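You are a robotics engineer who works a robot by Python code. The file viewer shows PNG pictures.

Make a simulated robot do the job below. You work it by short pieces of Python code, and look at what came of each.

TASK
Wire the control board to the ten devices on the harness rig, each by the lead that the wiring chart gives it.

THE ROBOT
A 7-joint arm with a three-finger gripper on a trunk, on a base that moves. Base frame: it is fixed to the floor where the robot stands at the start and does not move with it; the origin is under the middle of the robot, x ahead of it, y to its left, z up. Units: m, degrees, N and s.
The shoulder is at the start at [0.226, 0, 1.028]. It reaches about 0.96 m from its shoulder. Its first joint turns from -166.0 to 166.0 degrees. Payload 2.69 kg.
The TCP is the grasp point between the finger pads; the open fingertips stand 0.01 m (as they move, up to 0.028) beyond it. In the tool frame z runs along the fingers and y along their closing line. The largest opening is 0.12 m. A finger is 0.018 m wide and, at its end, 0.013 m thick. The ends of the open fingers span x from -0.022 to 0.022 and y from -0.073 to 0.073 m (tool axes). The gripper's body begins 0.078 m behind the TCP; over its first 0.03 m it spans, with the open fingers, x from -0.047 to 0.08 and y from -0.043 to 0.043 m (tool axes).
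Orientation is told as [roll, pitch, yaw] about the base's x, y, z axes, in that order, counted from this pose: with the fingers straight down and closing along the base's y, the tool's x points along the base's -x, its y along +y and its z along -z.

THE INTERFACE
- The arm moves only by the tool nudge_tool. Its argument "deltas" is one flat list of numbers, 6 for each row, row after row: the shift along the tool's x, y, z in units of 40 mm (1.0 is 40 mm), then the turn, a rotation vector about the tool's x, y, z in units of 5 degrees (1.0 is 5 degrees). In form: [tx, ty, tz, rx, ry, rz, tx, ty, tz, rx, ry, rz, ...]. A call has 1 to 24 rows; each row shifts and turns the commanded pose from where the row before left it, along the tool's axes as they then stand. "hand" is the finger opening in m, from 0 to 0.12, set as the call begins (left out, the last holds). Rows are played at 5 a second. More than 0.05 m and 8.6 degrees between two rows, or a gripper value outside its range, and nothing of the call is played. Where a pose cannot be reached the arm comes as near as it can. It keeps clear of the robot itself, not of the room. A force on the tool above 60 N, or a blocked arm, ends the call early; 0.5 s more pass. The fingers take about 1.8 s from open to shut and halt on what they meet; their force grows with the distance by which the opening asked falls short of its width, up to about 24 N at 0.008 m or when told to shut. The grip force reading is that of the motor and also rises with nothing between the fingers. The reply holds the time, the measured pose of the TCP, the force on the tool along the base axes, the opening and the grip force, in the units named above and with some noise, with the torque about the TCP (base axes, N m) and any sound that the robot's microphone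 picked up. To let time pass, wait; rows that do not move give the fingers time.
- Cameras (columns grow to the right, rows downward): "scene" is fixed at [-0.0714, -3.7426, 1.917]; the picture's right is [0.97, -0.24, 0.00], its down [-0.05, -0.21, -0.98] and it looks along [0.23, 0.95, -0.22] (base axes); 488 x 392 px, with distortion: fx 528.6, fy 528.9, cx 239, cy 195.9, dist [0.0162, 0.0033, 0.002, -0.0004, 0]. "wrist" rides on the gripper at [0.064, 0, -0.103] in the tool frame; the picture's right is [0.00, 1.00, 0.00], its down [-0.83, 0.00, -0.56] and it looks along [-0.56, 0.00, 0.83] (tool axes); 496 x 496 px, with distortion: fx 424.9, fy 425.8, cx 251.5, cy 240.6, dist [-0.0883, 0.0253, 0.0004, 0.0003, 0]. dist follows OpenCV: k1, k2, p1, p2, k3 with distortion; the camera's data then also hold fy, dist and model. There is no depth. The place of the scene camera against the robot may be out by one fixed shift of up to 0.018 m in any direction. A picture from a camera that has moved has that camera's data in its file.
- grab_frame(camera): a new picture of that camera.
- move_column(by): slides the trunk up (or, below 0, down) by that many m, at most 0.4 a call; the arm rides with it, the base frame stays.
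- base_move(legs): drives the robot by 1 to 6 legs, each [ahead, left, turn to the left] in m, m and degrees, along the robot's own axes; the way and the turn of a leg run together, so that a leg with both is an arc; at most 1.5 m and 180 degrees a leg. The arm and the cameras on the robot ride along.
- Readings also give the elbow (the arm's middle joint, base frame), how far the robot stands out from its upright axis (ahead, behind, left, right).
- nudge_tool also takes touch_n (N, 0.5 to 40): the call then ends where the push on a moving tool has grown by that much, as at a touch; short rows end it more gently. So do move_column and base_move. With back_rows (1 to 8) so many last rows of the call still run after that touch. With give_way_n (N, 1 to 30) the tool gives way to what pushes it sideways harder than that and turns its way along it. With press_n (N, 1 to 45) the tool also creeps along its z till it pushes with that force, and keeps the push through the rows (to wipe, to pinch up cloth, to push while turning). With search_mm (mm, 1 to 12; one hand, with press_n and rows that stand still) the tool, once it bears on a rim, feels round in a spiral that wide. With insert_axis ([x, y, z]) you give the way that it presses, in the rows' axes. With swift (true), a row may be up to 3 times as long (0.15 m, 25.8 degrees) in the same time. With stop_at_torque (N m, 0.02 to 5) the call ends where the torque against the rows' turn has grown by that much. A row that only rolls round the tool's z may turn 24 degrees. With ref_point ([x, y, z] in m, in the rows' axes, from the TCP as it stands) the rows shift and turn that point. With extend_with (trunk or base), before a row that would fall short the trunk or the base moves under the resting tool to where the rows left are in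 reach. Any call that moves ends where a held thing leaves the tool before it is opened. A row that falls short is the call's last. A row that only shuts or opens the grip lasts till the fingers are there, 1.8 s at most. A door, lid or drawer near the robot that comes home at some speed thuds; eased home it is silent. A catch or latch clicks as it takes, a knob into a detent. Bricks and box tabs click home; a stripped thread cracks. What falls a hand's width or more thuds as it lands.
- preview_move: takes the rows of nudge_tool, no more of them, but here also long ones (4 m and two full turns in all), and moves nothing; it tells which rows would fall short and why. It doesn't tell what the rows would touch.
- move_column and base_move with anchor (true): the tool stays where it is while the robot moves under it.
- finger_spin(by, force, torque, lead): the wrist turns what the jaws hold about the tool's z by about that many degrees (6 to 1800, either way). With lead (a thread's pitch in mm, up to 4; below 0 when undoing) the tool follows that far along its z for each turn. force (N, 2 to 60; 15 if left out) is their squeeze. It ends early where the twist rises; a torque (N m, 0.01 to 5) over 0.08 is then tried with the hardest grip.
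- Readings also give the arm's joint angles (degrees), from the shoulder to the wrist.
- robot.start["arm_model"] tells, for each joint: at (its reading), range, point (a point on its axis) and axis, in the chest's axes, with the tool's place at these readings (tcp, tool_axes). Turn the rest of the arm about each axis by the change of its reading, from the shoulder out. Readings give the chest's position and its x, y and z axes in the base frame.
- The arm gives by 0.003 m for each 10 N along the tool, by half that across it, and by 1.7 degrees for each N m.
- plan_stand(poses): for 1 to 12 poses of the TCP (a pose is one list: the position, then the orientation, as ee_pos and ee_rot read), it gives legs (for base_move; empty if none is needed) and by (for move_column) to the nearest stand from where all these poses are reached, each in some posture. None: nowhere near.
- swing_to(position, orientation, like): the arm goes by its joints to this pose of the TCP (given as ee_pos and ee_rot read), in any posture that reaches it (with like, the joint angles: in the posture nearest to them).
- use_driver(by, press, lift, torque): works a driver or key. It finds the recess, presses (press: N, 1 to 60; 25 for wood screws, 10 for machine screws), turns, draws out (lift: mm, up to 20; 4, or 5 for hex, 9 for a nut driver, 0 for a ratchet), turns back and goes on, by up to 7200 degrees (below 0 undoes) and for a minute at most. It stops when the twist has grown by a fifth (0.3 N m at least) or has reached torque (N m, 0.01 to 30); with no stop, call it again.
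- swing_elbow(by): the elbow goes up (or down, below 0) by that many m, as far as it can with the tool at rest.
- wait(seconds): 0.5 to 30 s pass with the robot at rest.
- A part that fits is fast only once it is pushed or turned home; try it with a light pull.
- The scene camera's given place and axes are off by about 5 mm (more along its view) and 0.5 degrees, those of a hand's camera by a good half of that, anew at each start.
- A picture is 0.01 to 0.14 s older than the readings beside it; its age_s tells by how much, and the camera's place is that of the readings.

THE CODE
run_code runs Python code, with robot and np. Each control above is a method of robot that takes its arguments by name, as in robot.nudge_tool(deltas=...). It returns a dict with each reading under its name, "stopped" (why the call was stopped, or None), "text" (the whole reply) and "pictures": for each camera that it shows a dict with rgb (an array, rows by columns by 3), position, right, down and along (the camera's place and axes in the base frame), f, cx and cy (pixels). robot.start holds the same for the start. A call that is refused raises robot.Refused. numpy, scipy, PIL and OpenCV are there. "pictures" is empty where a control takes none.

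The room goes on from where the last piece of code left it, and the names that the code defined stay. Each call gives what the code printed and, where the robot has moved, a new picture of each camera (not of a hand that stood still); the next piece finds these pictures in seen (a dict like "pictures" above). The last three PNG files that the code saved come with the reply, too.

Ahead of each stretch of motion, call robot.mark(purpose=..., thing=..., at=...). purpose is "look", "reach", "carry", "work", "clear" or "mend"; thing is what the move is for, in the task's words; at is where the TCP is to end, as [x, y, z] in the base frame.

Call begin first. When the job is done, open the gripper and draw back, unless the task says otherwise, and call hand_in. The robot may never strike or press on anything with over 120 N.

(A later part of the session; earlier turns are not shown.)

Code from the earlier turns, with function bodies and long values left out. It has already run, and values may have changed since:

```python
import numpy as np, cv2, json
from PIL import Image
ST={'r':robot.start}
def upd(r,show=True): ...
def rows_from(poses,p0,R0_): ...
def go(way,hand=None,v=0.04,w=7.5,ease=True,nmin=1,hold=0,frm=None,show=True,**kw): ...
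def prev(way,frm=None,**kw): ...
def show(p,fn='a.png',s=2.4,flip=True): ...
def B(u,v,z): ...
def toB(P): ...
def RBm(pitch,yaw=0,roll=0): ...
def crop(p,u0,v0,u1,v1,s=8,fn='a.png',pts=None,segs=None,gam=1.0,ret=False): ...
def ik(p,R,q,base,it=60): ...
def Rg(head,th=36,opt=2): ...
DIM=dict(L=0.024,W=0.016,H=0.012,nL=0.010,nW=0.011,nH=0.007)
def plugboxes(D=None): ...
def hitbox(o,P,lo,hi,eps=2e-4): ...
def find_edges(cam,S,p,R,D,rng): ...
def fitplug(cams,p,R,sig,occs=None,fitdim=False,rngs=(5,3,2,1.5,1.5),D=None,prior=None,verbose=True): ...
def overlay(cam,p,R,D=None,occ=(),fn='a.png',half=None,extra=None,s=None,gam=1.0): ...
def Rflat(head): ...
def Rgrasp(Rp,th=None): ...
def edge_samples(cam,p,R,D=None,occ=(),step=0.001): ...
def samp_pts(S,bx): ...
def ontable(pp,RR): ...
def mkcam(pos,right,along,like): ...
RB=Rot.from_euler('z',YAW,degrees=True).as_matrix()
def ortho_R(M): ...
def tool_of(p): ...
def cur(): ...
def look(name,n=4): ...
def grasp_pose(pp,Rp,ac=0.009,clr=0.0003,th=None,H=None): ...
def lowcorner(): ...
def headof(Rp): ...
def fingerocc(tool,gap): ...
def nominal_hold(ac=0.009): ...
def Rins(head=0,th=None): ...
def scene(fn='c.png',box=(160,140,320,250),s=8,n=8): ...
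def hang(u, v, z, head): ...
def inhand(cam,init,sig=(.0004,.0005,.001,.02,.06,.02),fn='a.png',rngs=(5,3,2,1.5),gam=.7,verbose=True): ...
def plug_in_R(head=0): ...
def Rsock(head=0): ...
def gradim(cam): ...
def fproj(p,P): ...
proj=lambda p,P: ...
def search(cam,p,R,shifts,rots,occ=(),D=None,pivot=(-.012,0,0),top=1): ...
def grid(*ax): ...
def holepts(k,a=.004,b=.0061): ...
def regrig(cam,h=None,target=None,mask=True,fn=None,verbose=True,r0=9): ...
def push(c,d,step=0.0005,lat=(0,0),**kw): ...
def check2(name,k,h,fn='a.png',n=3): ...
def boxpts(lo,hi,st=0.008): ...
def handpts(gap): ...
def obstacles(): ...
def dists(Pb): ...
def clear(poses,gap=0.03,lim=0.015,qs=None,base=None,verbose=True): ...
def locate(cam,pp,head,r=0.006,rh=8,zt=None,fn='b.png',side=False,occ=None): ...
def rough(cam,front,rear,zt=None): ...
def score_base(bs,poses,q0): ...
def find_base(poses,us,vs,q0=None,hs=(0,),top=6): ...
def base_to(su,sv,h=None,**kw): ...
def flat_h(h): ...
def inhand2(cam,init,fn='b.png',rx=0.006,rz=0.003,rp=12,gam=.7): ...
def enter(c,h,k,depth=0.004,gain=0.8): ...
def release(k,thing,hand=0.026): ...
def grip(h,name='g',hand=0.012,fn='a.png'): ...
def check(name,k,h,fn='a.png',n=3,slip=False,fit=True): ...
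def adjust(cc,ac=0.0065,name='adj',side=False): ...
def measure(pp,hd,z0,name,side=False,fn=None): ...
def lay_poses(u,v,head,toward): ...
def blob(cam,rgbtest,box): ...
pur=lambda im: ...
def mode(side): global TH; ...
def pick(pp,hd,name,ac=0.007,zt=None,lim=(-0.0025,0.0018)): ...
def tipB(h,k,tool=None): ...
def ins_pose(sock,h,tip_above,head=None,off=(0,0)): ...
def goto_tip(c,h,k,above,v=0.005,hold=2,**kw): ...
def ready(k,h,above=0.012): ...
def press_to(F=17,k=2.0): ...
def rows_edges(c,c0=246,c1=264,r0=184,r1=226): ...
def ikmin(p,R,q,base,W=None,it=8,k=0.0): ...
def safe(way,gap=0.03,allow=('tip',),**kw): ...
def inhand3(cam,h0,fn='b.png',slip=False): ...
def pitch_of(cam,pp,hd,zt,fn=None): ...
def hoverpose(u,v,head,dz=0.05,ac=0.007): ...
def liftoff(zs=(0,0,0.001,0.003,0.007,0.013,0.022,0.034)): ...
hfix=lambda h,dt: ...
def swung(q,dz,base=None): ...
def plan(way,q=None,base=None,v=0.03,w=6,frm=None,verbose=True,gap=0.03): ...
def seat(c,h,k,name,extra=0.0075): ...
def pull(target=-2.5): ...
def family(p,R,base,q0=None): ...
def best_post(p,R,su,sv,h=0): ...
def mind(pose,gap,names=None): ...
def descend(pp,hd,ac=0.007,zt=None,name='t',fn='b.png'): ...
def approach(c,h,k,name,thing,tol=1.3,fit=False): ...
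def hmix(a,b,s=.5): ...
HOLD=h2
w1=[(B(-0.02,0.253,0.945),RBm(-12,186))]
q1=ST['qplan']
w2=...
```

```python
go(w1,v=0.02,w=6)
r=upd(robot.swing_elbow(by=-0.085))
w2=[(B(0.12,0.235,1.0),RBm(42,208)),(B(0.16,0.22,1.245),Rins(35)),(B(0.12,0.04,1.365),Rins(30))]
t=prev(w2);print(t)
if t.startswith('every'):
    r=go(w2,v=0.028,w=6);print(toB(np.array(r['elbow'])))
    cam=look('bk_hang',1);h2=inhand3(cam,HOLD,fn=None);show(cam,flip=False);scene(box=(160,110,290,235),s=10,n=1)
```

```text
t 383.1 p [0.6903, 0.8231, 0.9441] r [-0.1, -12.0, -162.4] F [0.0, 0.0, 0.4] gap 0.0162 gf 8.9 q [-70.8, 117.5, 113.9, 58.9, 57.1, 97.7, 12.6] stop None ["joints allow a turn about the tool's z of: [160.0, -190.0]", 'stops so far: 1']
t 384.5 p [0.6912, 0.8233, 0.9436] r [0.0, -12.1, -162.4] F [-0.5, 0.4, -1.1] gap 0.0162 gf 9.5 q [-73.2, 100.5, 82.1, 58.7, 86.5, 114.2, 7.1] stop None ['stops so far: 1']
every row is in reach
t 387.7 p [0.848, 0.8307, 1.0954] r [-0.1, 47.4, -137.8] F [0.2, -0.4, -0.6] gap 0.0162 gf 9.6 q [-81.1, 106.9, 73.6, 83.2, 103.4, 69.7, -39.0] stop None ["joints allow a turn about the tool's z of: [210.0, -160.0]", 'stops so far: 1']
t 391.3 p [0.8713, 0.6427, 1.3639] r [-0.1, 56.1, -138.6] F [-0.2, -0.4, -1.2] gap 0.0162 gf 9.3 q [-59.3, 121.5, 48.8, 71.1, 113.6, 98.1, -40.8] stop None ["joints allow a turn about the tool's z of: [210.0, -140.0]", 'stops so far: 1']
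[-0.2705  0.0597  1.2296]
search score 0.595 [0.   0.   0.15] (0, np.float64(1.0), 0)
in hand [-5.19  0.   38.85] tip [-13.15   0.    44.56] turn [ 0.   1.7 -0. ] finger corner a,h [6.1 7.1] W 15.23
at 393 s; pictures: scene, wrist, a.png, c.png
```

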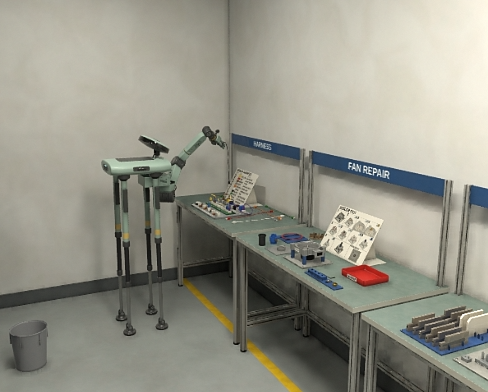

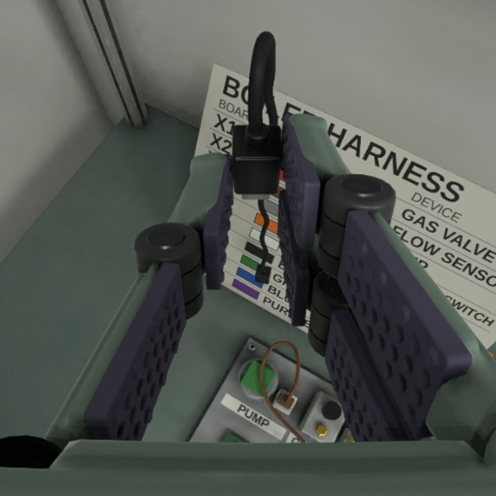

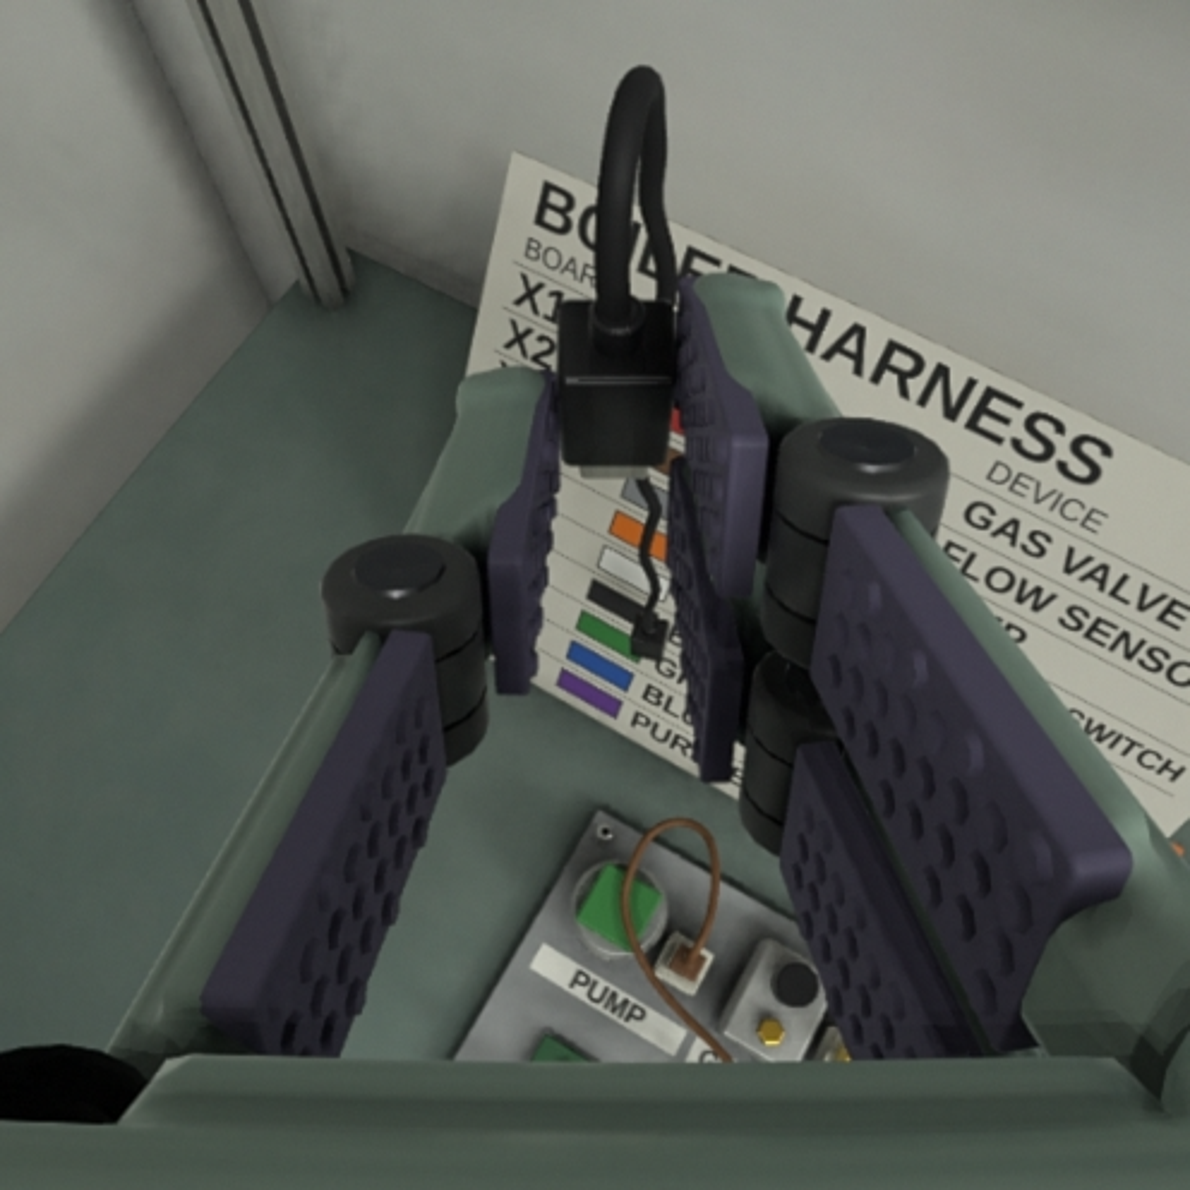

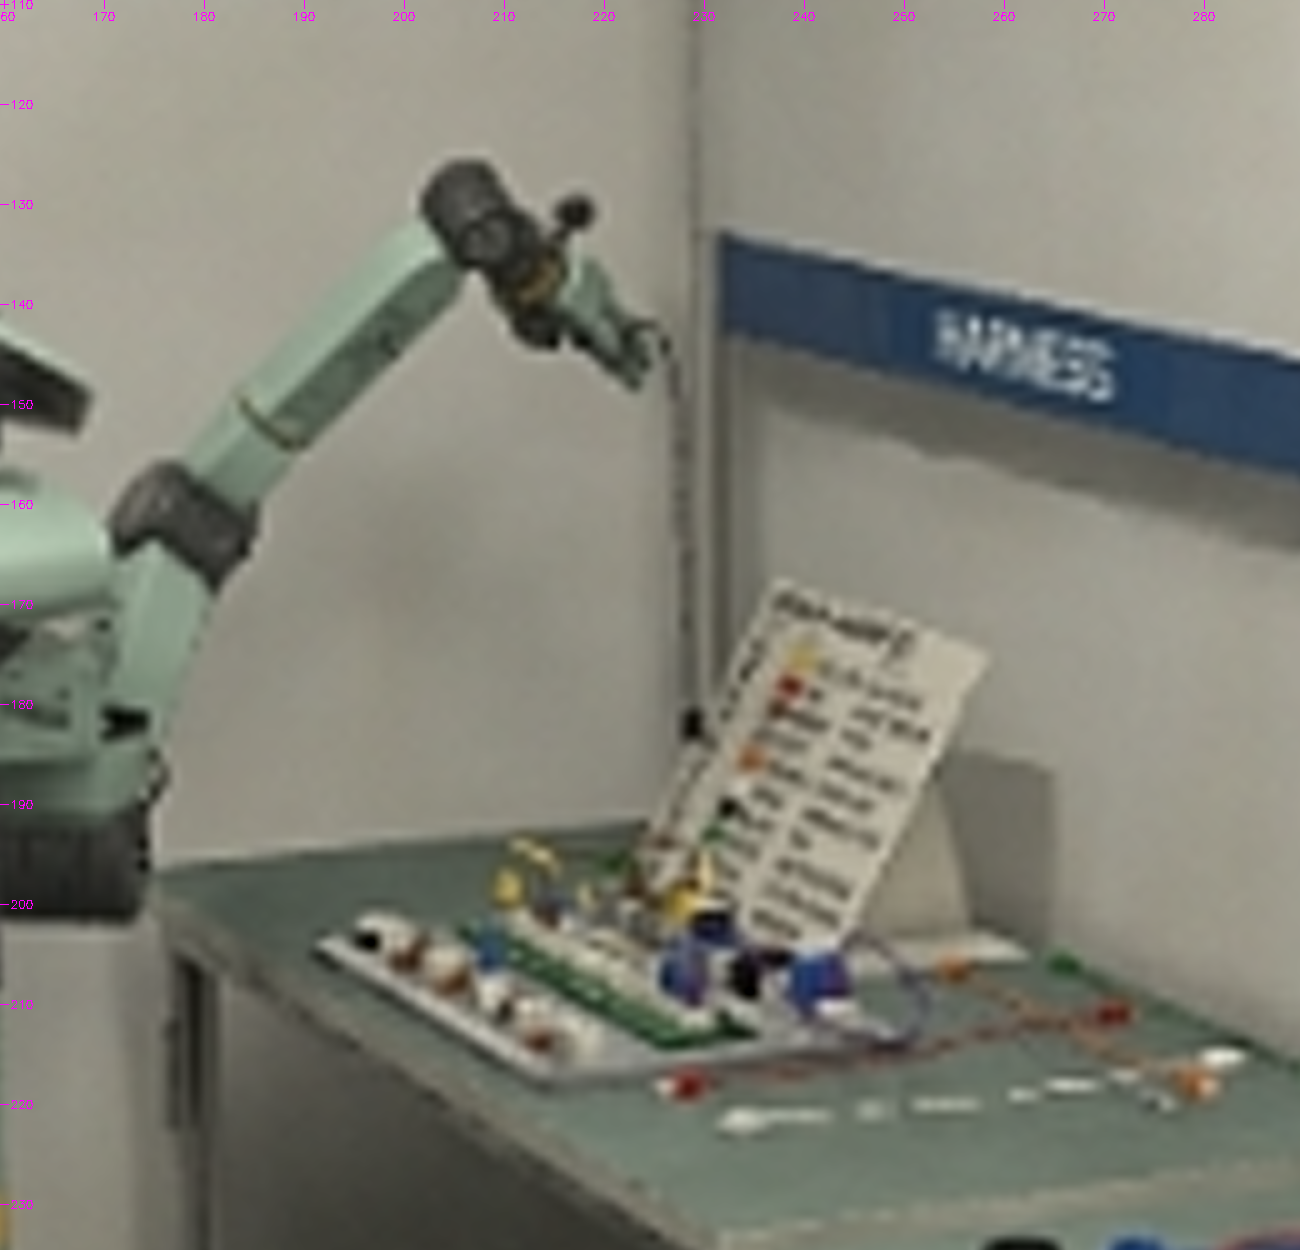

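```python
base_to(-0.44,-0.62)
p,R=cur();print(toB(p))
L=lay_poses(0.19,-0.53,-55,(0.12,-0.24));rd=ready('FAN',HOLD)
way=[(B(0.15,-0.455,1.32),Rins(-35)),(L[0][0]+[0,0,.015],L[0][1]),L[0]]
wayC=L[1:]+[(B(0.10,-0.28,1.08),Rins(-28))]+rd
plan(way+wayC,verbose=2,gap=.016);print(prev(way+wayC))
```

```text
t 397.8 p [0.9702, 0.2139, 1.3634] r [-0.1, 56.2, -138.7] F [-0.2, 0.0, 0.7] gap 0.0162 gf 9.3 q [-59.3, 121.5, 48.8, 71.1, 113.7, 98.1, -40.8] stop None ['stops so far: 1']
shoulder [-0.4378 -0.617   1.028 ]
[ 0.1296 -0.3989  1.3644]
[ 0.13 -0.4   1.36] [-60. 120.  48.  72. 113.  97. -39.] 0.000 [-0.26 -0.37  1.23]
[ 0.13 -0.41  1.36] [-60. 118.  46.  74. 111.  95. -35.] 0.000 [-0.26 -0.36  1.22]
[ 0.13 -0.41  1.35] [-61. 116.  44.  74. 108.  94. -31.] 0.000 [-0.26 -0.36  1.21]
[ 0.14 -0.42  1.35] [-61. 114.  42.  75. 106.  92. -26.] 0.000 [-0.26 -0.35  1.2 ]
[ 0.14 -0.42  1.35] [-61. 112.  40.  74. 103.  91. -21.] 0.000 [-0.26 -0.35  1.19]
[ 0.14 -0.43  1.34] [-60. 110.  38.  73. 100.  91. -15.] 0.000 [-0.25 -0.35  1.18]
[ 0.14 -0.43  1.34] [-59. 109.  37.  72.  97.  90. -10.] 0.000 [-0.25 -0.34  1.17]
[ 0.14 -0.44  1.33] [-58. 108.  35.  70.  95.  91.  -4.] 0.000 [-0.24 -0.35  1.16]
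[ 0.15 -0.44  1.33] [-57. 107.  34.  67.  92.  91.   2.] 0.000 [-0.24 -0.35  1.16]
[ 0.15 -0.45  1.33] [-56. 106.  33.  64.  89.  92.   8.] 0.000 [-0.23 -0.35  1.16]
[ 0.15 -0.45  1.32] [-54. 106.  32.  61.  86.  94.  14.] 0.000 [-0.22 -0.36  1.15]
[ 0.15 -0.46  1.31] [-53. 104.  31.  59.  83.  96.  19.] 0.000 [-0.21 -0.36  1.15]
[ 0.15 -0.46  1.29] [-52. 102.  31.  59.  81.  98.  24.] 0.000 [-0.21 -0.36  1.13]
[ 0.14 -0.46  1.26] [-52.  99.  30.  58.  79. 100.  29.] 0.000 [-0.2  -0.36  1.12]
[ 0.14 -0.46  1.24] [-52.  96.  30.  59.  77. 101.  32.] 0.000 [-0.2  -0.35  1.1 ]
[ 0.14 -0.45  1.21] [-53.  92.  30.  63.  78. 101.  33.] 0.000 [-0.21 -0.34  1.07]
[ 0.14 -0.43  1.19] [-55.  90.  30.  64.  78. 101.  35.] 0.000 [-0.21 -0.33  1.06]
[ 0.13 -0.41  1.18] [-57.  89.  30.  63.  78. 103.  38.] 0.000 [-0.22 -0.33  1.05]
[ 0.12 -0.38  1.16] [-58.  88.  30.  62.  78. 104.  41.] 0.000 [-0.23 -0.32  1.04]
[ 0.12 -0.36  1.15] [-61.  85.  30.  65.  80. 102.  39.] 0.000 [-0.25 -0.31  1.03]
[ 0.11 -0.34  1.13] [-65.  81.  31.  70.  83.  99.  36.] 0.000 [-0.26 -0.3   1.  ]
[ 0.11 -0.32  1.11] [-68.  78.  32.  75.  86.  96.  33.] 0.000 [-0.28 -0.29  0.99]
[ 0.1  -0.3   1.09] [-70.  76.  32.  79.  89.  94.  30.] 0.000 [-0.3  -0.29  0.97]
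[ 0.1  -0.28  1.07] [-73.  73.  33.  83.  93.  91.  26.] 0.000 [-0.31 -0.29  0.95]
[ 0.09 -0.26  1.05] [-75.  70.  35.  87.  97.  89.  23.] 0.000 [-0.33 -0.29  0.93]
[ 0.09 -0.25  1.03] [-77.  66.  37.  91. 102.  86.  19.] 0.000 [-0.34 -0.29  0.91]
[ 0.09 -0.23  1.01] [-79.  64.  38.  94. 107.  84.  15.] 0.000 [-0.35 -0.29  0.89]
[ 0.08 -0.22  0.99] [-81.  61.  40.  97. 113.  83.  11.] 0.000 [-0.36 -0.3   0.88]
[ 0.08 -0.21  0.96] [-82.  58.  42.  99. 116.  81.  10.] 0.000 [-0.37 -0.31  0.86]
[ 0.08 -0.21  0.95] [-83.  56.  42.  99. 117.  80.  11.] 0.000 [-0.37 -0.31  0.85]
plan: err 0.000 margin 4 elbow z 0.85 elbow by body z 0.99 [-83.  56.  42.  99. 117.  80.  11.] rows 30 near {('dev FAN', 'tip'): (8.6, 29)}
every row is in reach
at 399 s; pictures: scene, wrist
```

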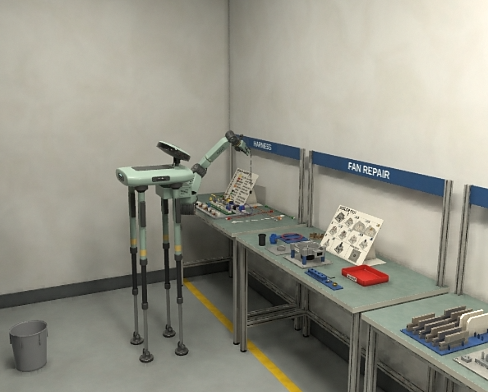

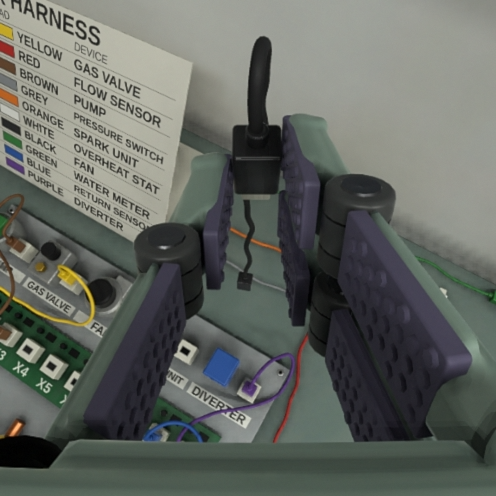

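```python
go(way,v=0.025,w=5,hold=2)
cam=look('bk_hang2',1);show(cam,flip=False)
```

```text
t 403.7 p [0.993, 0.1526, 1.2345] r [0.1, 56.0, 136.6] F [0.2, -1.3, 0.0] gap 0.0162 gf 9.6 q [-52.2, 95.8, 30.3, 60.9, 76.9, 101.0, 31.7] stop None ['mean force: [0.13, -0.08, -0.6]', "joints allow a turn about the tool's z of: [140.0, -210.0]", 'stops so far: 1']
at 404 s; pictures: scene, wrist, a.png
```

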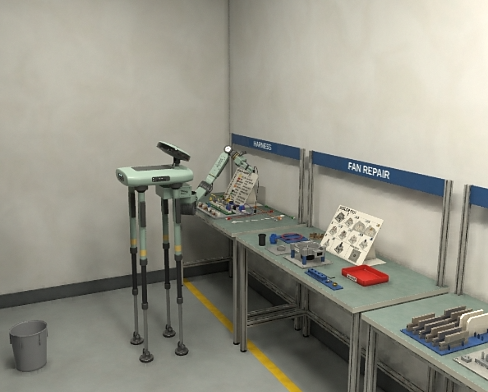

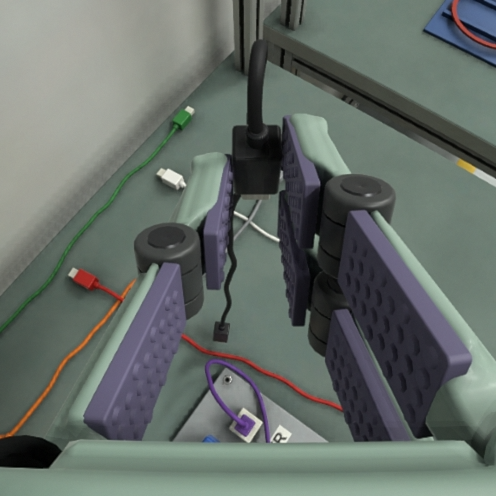

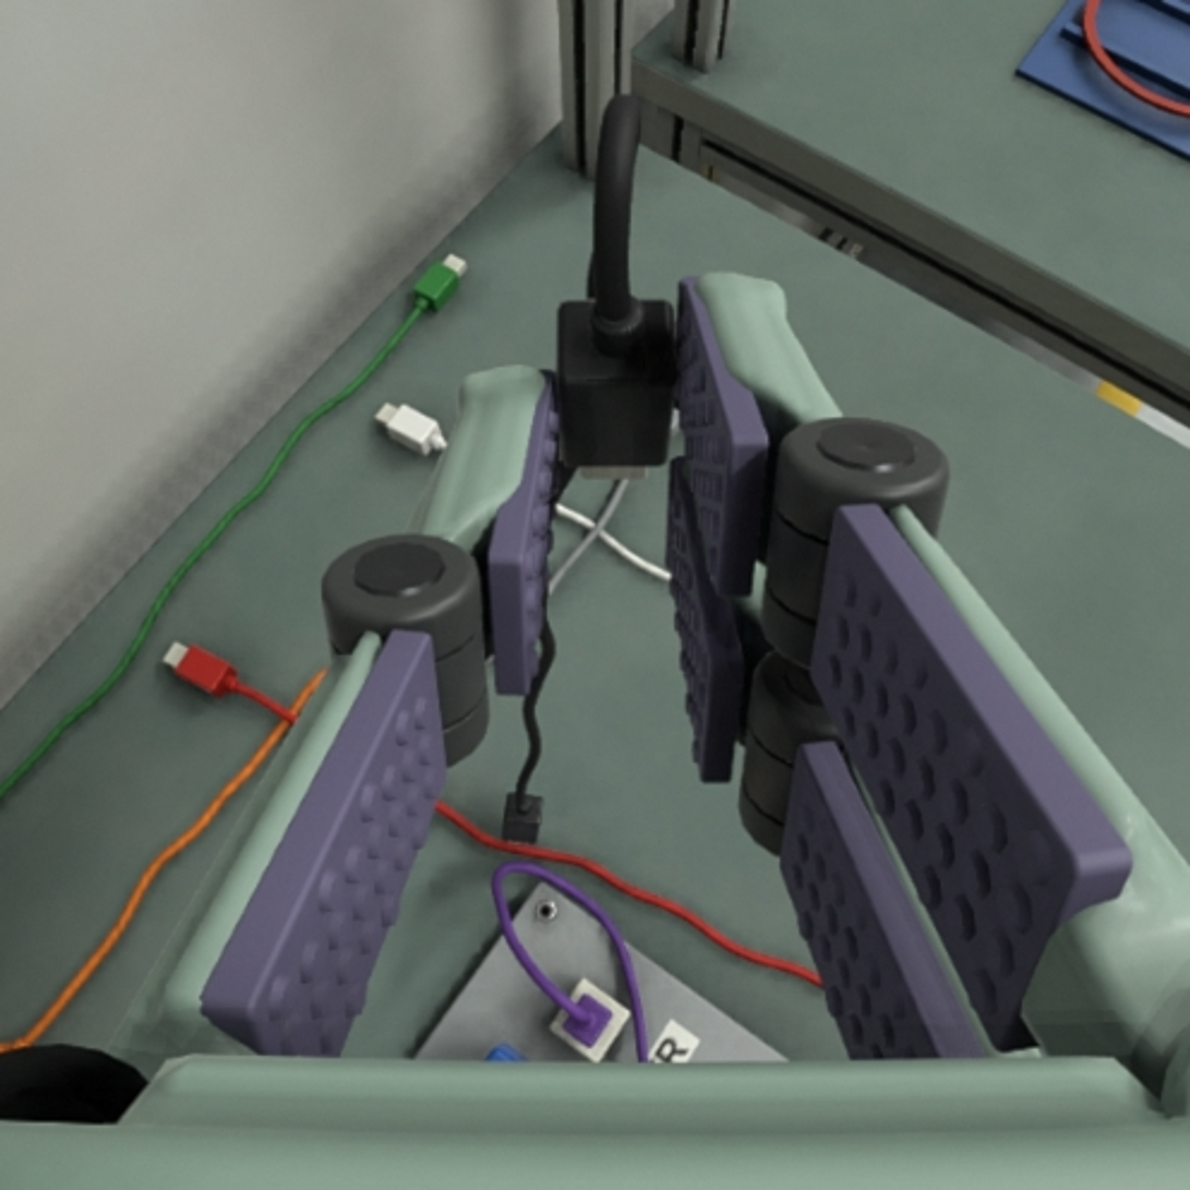

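```python
upd(robot.wait(seconds=2.5),False)
cam=look('bk_hang3',1);show(cam,flip=False)
```

```text
at 410 s; pictures: scene, wrist, a.png
```

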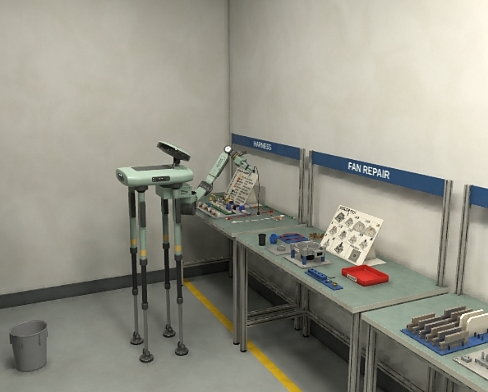

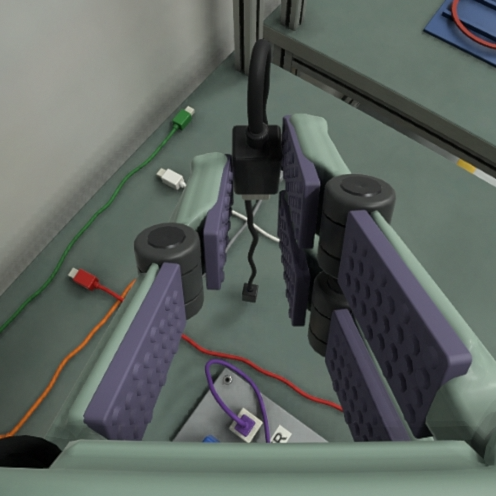

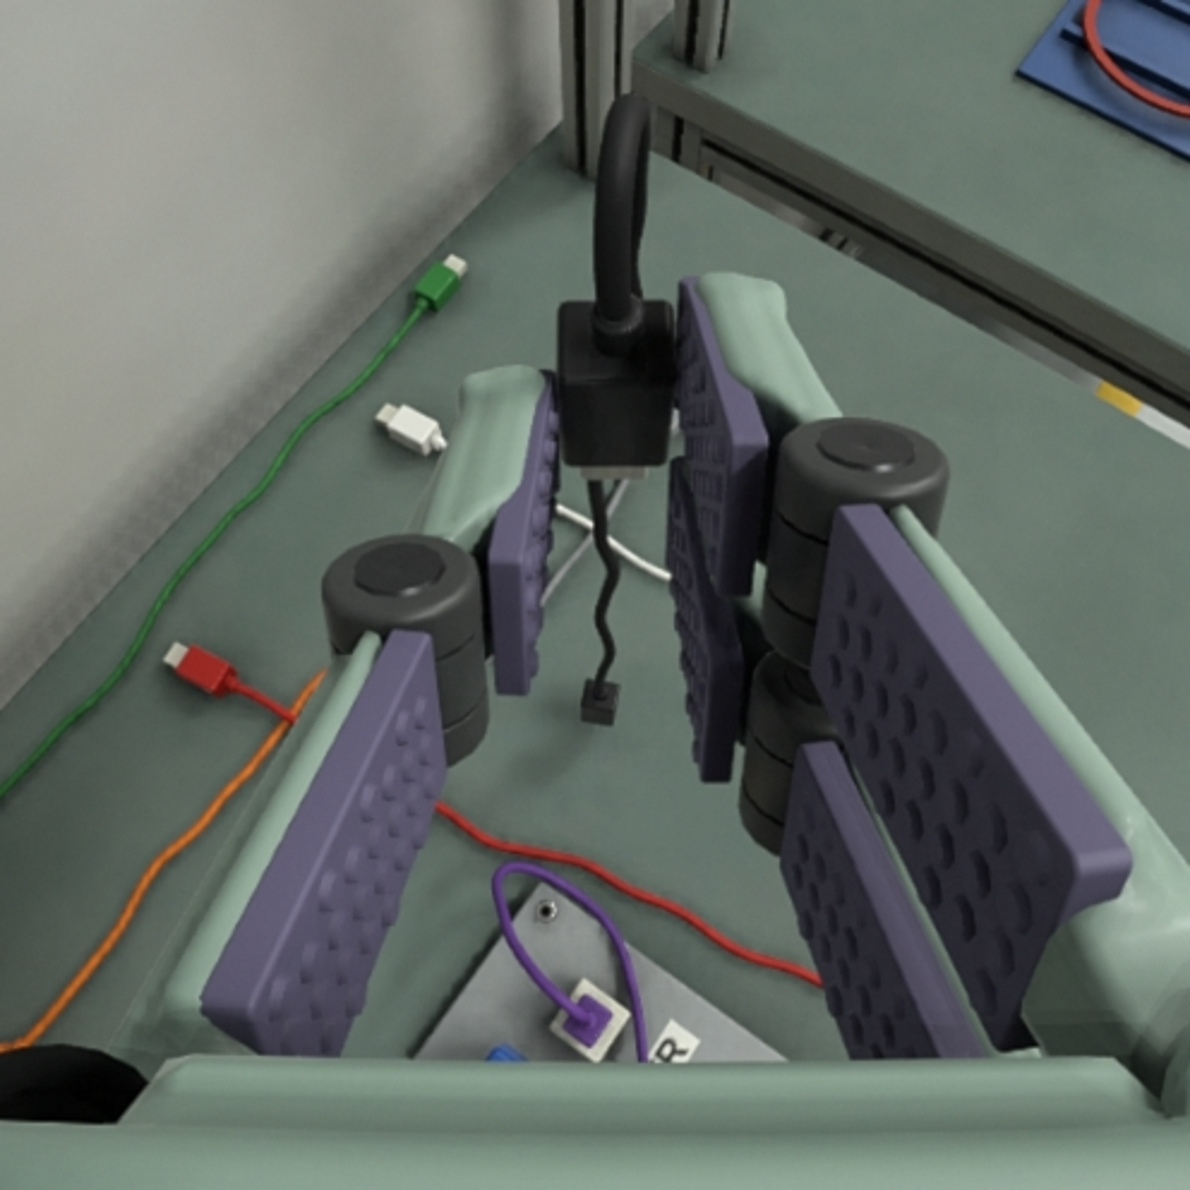

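```python
wayC=[(L[0][0]+RB@[0,-0.003,-0.048],L[0][1]),(L[2][0]-[0,0,.015],L[2][1]),(B(0.10,-0.28,1.06),Rins(-28)),rd[0]]
if safe(wayC,gap=.016):
    go(wayC,v=0.025,w=6,hold=1)
    cam=look('bk_f0',2);show(cam,'b.png',flip=False);sc=scene(box=(215,185,285,230),s=17)
    c,h=check('bk_f1','FAN',HOLD)
```

```text
plan: err 0.000 margin 12 elbow z 0.87 elbow by body z 0.98 [-82.  60.  41.  98. 115.  82.   9.] rows 16 near {}
t 413.8 p [0.8829, 0.3893, 0.9767] r [-0.1, 54.7, -168.6] F [-0.1, -0.4, -0.5] gap 0.0162 gf 9.0 q [-84.7, 62.0, 44.4, 97.9, 112.6, 79.5, 8.0] stop None ["joints allow a turn about the tool's z of: [170.0, -190.0]", 'stops so far: 1']
search score 0.590 [0.  0.  0.3] (0, np.float64(0.5), 0)
in hand [-5.26  0.02 38.75] tip [-13.26   0.03  44.41] turn [ 0.1  1.3 -0.1] finger corner a,h [6.2 7.1] W 15.35
reg {'FAN': 40, 'SPARK': 40} rms 0.18 shift [-1.37 -0.17 -2.45] [-0.06  0.06  0.09]
tip rel socket mm [-2.1   2.03 40.75] tilt [-0.   0.1  0. ]
at 414 s; pictures: scene, wrist, b.png, c.png, a.png
```

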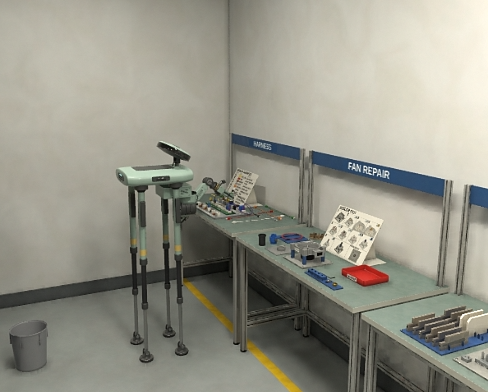

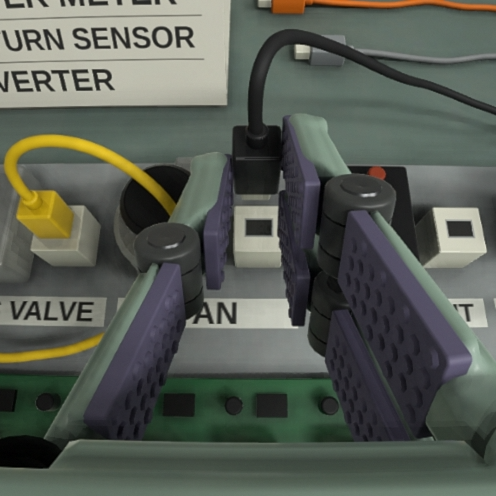

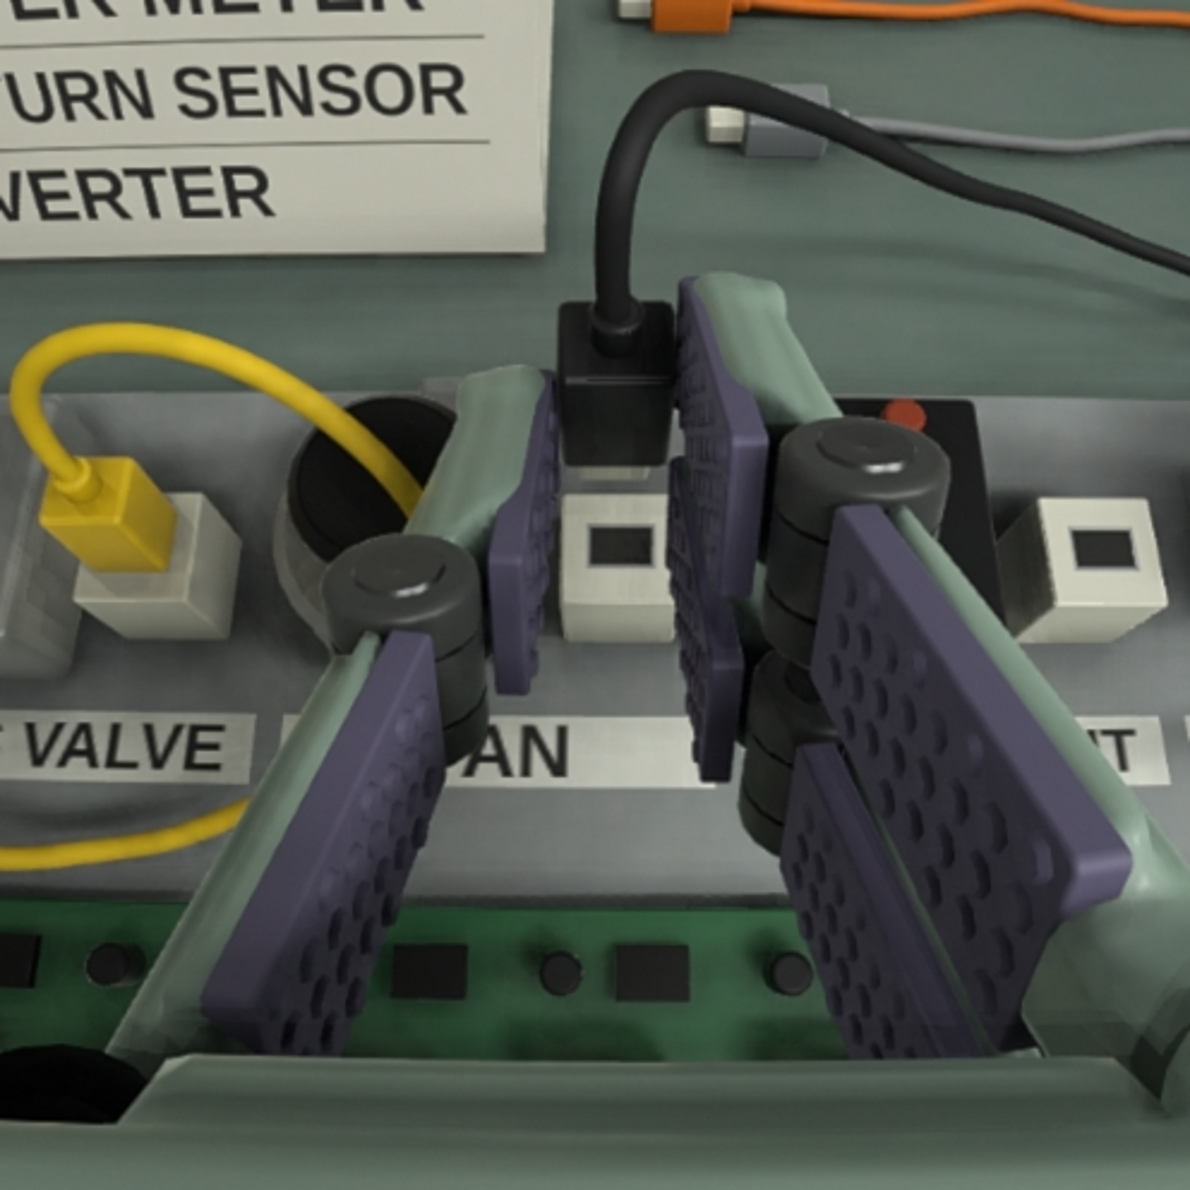

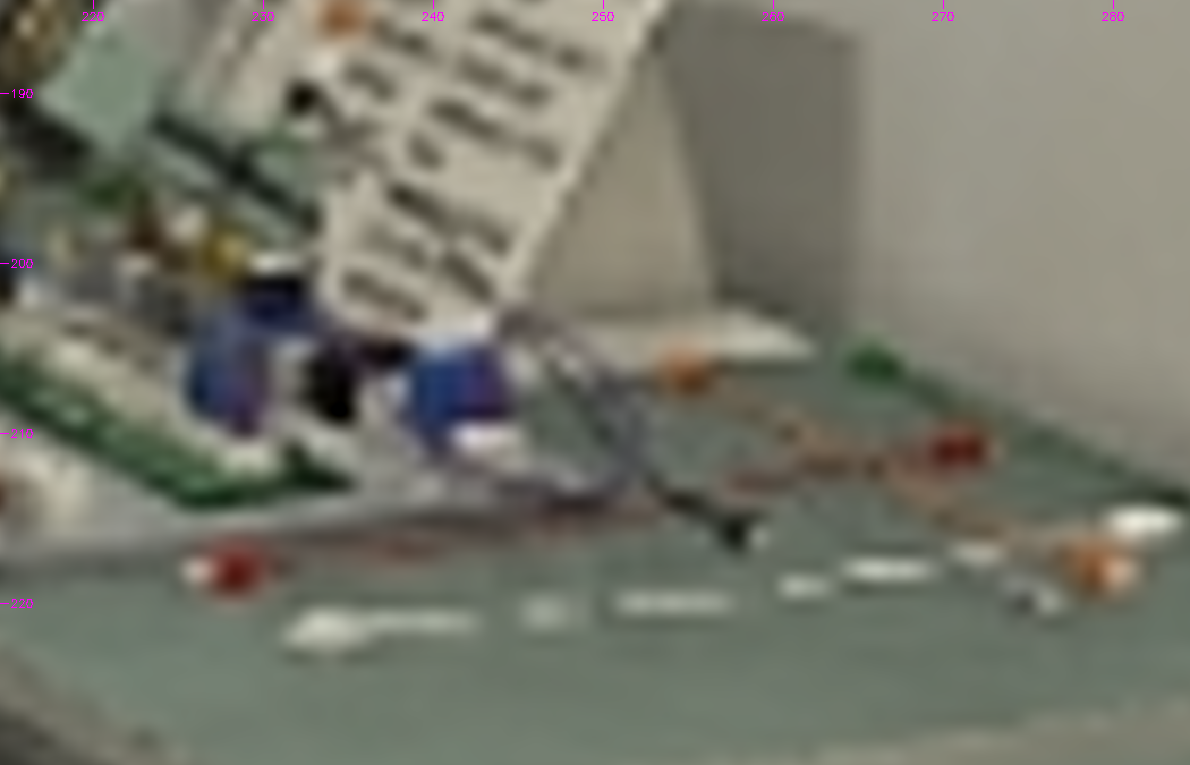

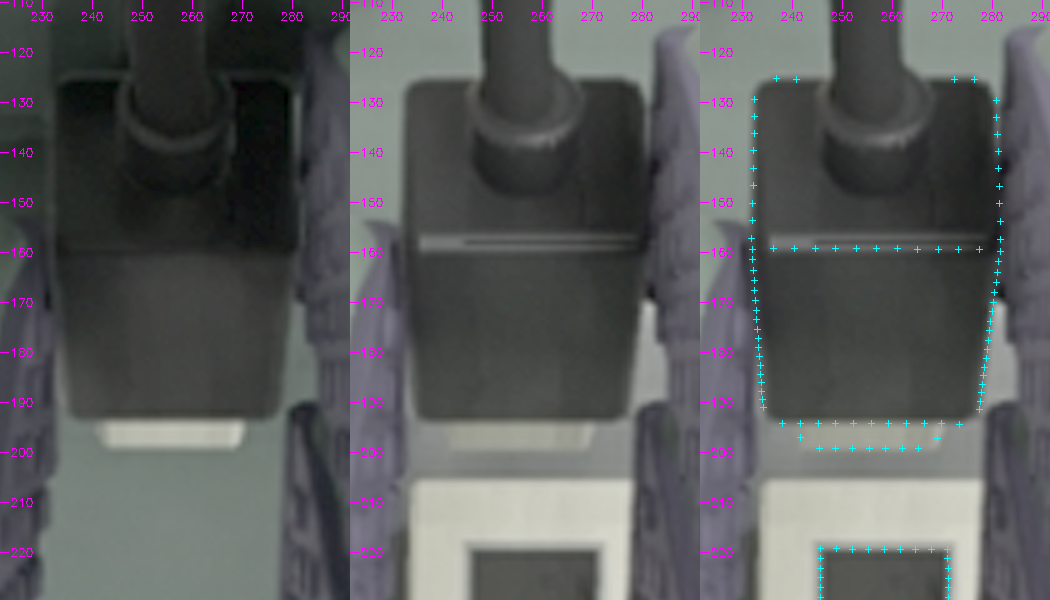

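```python
goto_tip(c,h,'FAN',0.010,v=0.012,hold=2)
c,h=check('bk_f2','FAN',h)
c,h=approach(c,h,'FAN','bk_f','black lead, plug into FAN')
```

```text
t 415.3 p [0.8869, 0.3876, 0.947] r [-0.1, 54.7, -168.7] F [0.0, 0.0, -0.4] gap 0.0162 gf 9.9 q [-85.3, 58.7, 46.3, 98.6, 114.5, 77.6, 9.4] stop None ['mean force: [0.62, 0.0, -0.18]', "joints allow a turn about the tool's z of: [170.0, -210.0]", 'stops so far: 1']
search score 0.609 [0.   0.   0.15] (0, np.float64(0.5), 0)
in hand [-5.26  0.03 38.73] tip [-13.28   0.05  44.37] turn [ 0.1  1.2 -0.2] finger corner a,h [6.2 7.1] W 15.32
reg {'FAN': 29, 'SPARK': 21} rms 0.17 shift [-2.34 -0.9  -1.39] [-0.12  0.12  0.03]
tip rel socket mm [2.06 0.11 9.86] tilt [-0.1  0.3  0.1]
t 416.2 p [0.884, 0.3873, 0.9373] r [0.2, 55.0, -168.3] F [0.2, 0.0, 0.6] gap 0.0162 gf 9.3 q [-85.9, 57.4, 46.6, 99.3, 114.7, 77.0, 9.9] stop None ['mean force: [-0.13, 0.09, -0.26]', "joints allow a turn about the tool's z of: [170.0, -220.0]", 'stops so far: 1']
reg {'FAN': 19, 'SPARK': 15} rms 0.34 shift [-0.67 -0.55 -2.19] [-0.06  0.07  0.14]
tip rel socket mm [-0.14 -0.04  2.39] tilt [-0.2 -0.3 -0. ]
t 418.6 p [0.884, 0.3853, 0.934] r [0.2, 55.2, -168.3] F [-0.2, -0.2, 0.7] gap 0.0162 gf 9.6 q [-86.2, 56.9, 46.8, 99.6, 114.9, 76.9, 10.0] stop stopped in row 9: the force on the tool changed by as much as was asked; the commanded pose now lies on the row's line, as far along as the tool got ["joints allow a turn about the tool's z of: [170.0, -220.0]", 'stops so far: 1', "stopped in row 9: the force on the tool changed by as much as was asked; the commanded pose now lies on the row's line, as far along as the tool got"]
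reg {'FAN': 1, 'SPARK': 14} rms 0.13 shift [-1.71  0.03 -0.97] [-0.08 -0.02  0.09]
tip rel socket mm [-1.37 -0.46 -0.11] tilt [-0.3 -0.3  0.2]
at 419 s; pictures: scene, wrist, b.png, a.png
```

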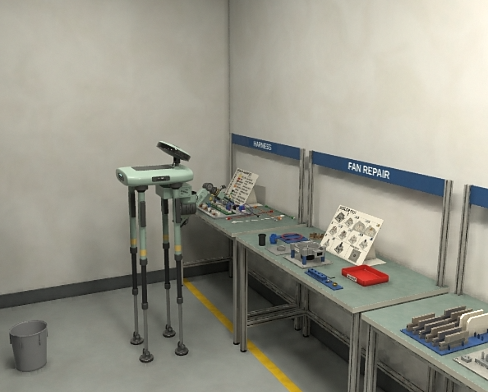

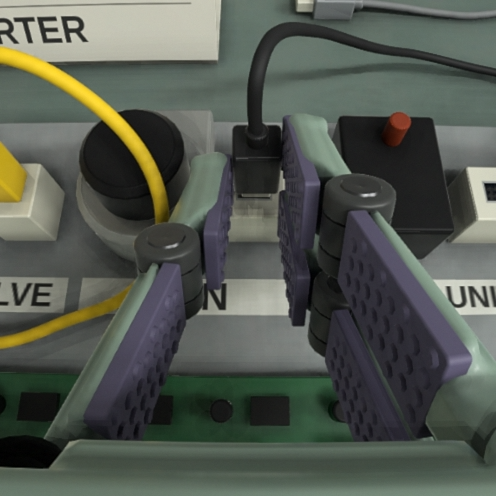

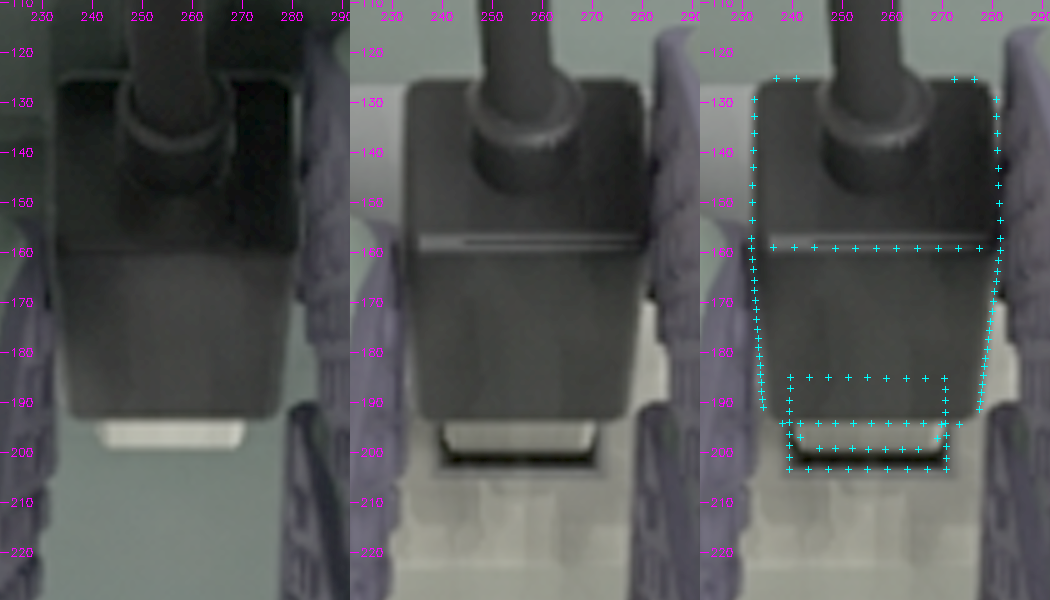

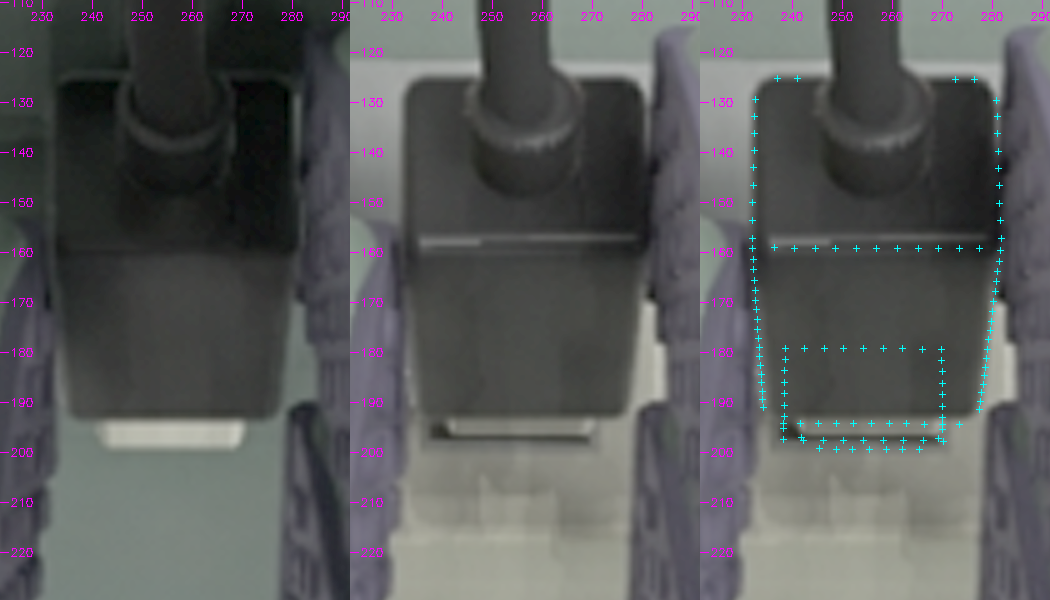

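```python
def seat(c,h,k,name,extra=0.0075,lat=None):
    t,a=tipB(h,k,c['tool']);d=min(0.019,max(0.008,t[2]*1e-3+0.0095+extra))
    l=-0.75*np.clip(t[:2],-1.5,1.5)*1e-3 if lat is None else lat
    r=push(c,d,step=0.001,lat=l,touch_n=23,hand=round(DIM['W']-0.008,4));snapped='snap' in r['text']
    sank=c['tool0'][0][2]-r['ee_pos'][2];print('sank %.1f mm'%(sank*1e3))
    if not snapped and sank>0.0055:
        r=press_to(25);snapped=r is not None and 'snap' in r['text']
    elif snapped: press_to(14)
    a=look(name,2);ok=pull() if snapped else False;b=look(name+'p',2)
    Image.fromarray(np.hstack([crop(x,215,110,300,250,5,None,ret=True,gam=.65) for x in (c,a,b)])).save('a.png')
    print('snapped',snapped,'holds',ok);return b,ok
c,ok=seat(c,h,'FAN','bk_fs')
```

```text
t 422.4 p [0.8839, 0.3857, 0.9252] r [-0.4, 56.0, -169.1] F [-0.3, -1.6, 12.6] gap 0.0162 gf 24.0 q [-86.7, 55.4, 47.3, 99.9, 115.4, 75.5, 11.4] stop None ["joints allow a turn about the tool's z of: [170.0, -200.0]", 'heard: snap', 'stops so far: 1']
sank 10.6 mm
 up 5.0 mm -> 5.3 N []
 up 4.0 mm -> -0.3 N []
pull: rose 1.4 mm holds True
snapped True holds True
at 424 s; pictures: scene, wrist, a.png
```

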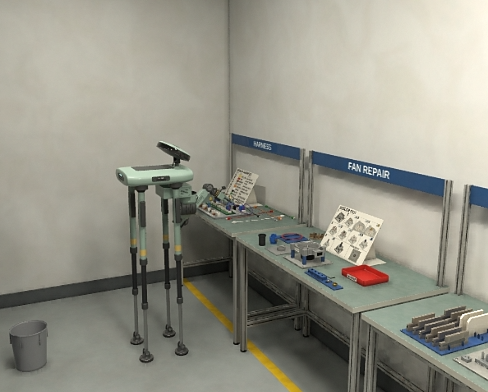

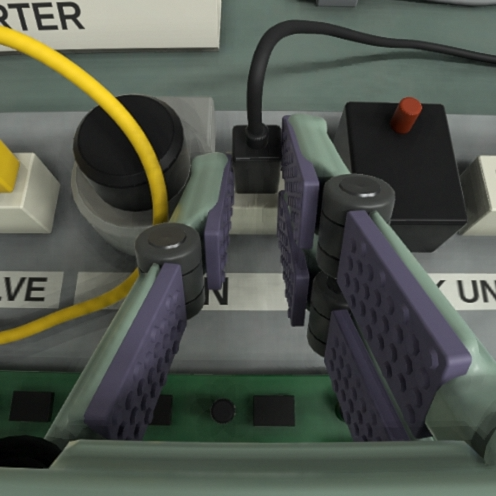

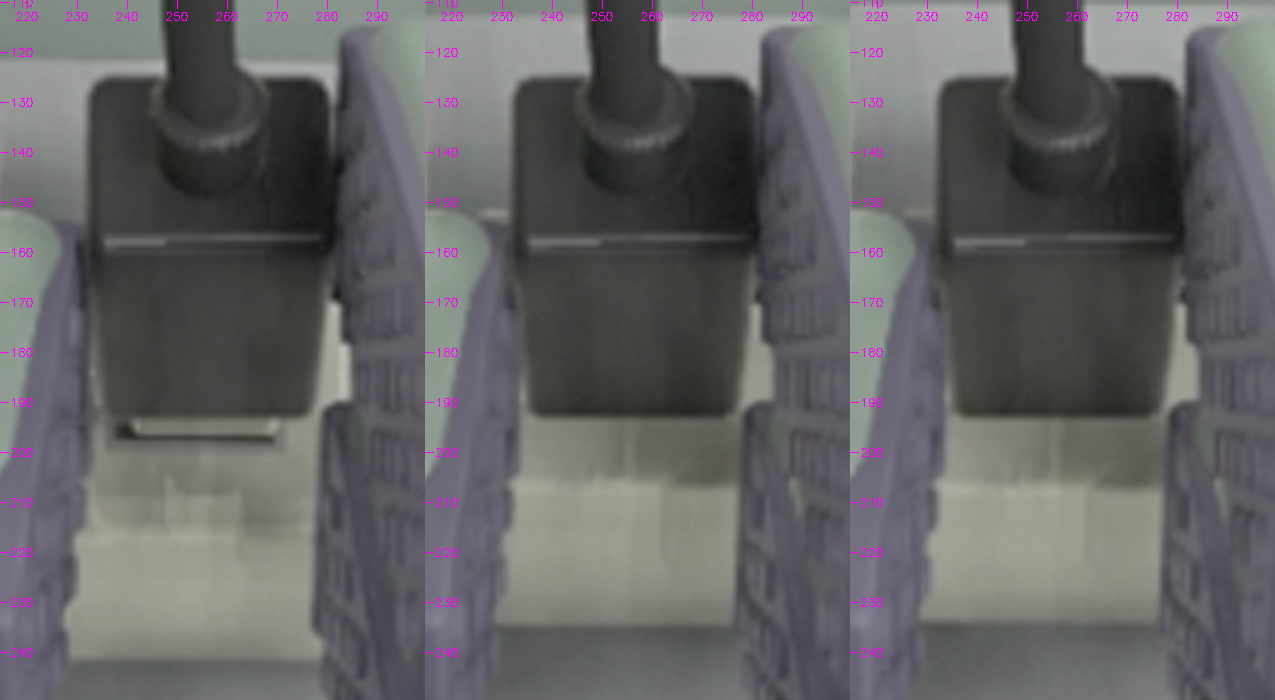

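```python
def pull(target=-2.5,first=True):
    z0=ST['r']['ee_pos'][2];f=ST['r']['wrist_force'][2];k=2.1;txt=''
    for i in range(3):
        d=(f-(target if (i>0 or not first) else 0.5))/k*1e-3+.0003;p,R=cur();ss=(.5,1,1,1) if d>.002 else (1,1,1)
        r=upd(robot.nudge_tool(deltas=rows_from([(p+[0,0,d*s],R) for s in ss],p,R)),False);f1=r['mean force'][2];txt+=r['text']
        print(' up %.1f mm -> %.1f N'%(d*1e3,f1),[l for l in r['text'].split('\n') if 'heard' in l]);f=f1;k=2.0
        if f<-1.2 or 'pop' in txt:break
    dz=r['ee_pos'][2]-z0;ok=f<-0.8 and dz<0.0032 and 'pop' not in txt;print('pull: rose %.1f mm'%(dz*1e3),'holds',ok);return ok
pull(first=False)
b=look('bk_fp2',2);crop(b,215,110,300,250,5,'a.png',gam=.65)
sc=scene(box=(235,195,285,230),s=20,n=16)
```

```text
up 1.6 mm -> -3.3 N []
pull: rose 0.2 mm holds True
at 425 s; pictures: scene, wrist, a.png, c.png
```

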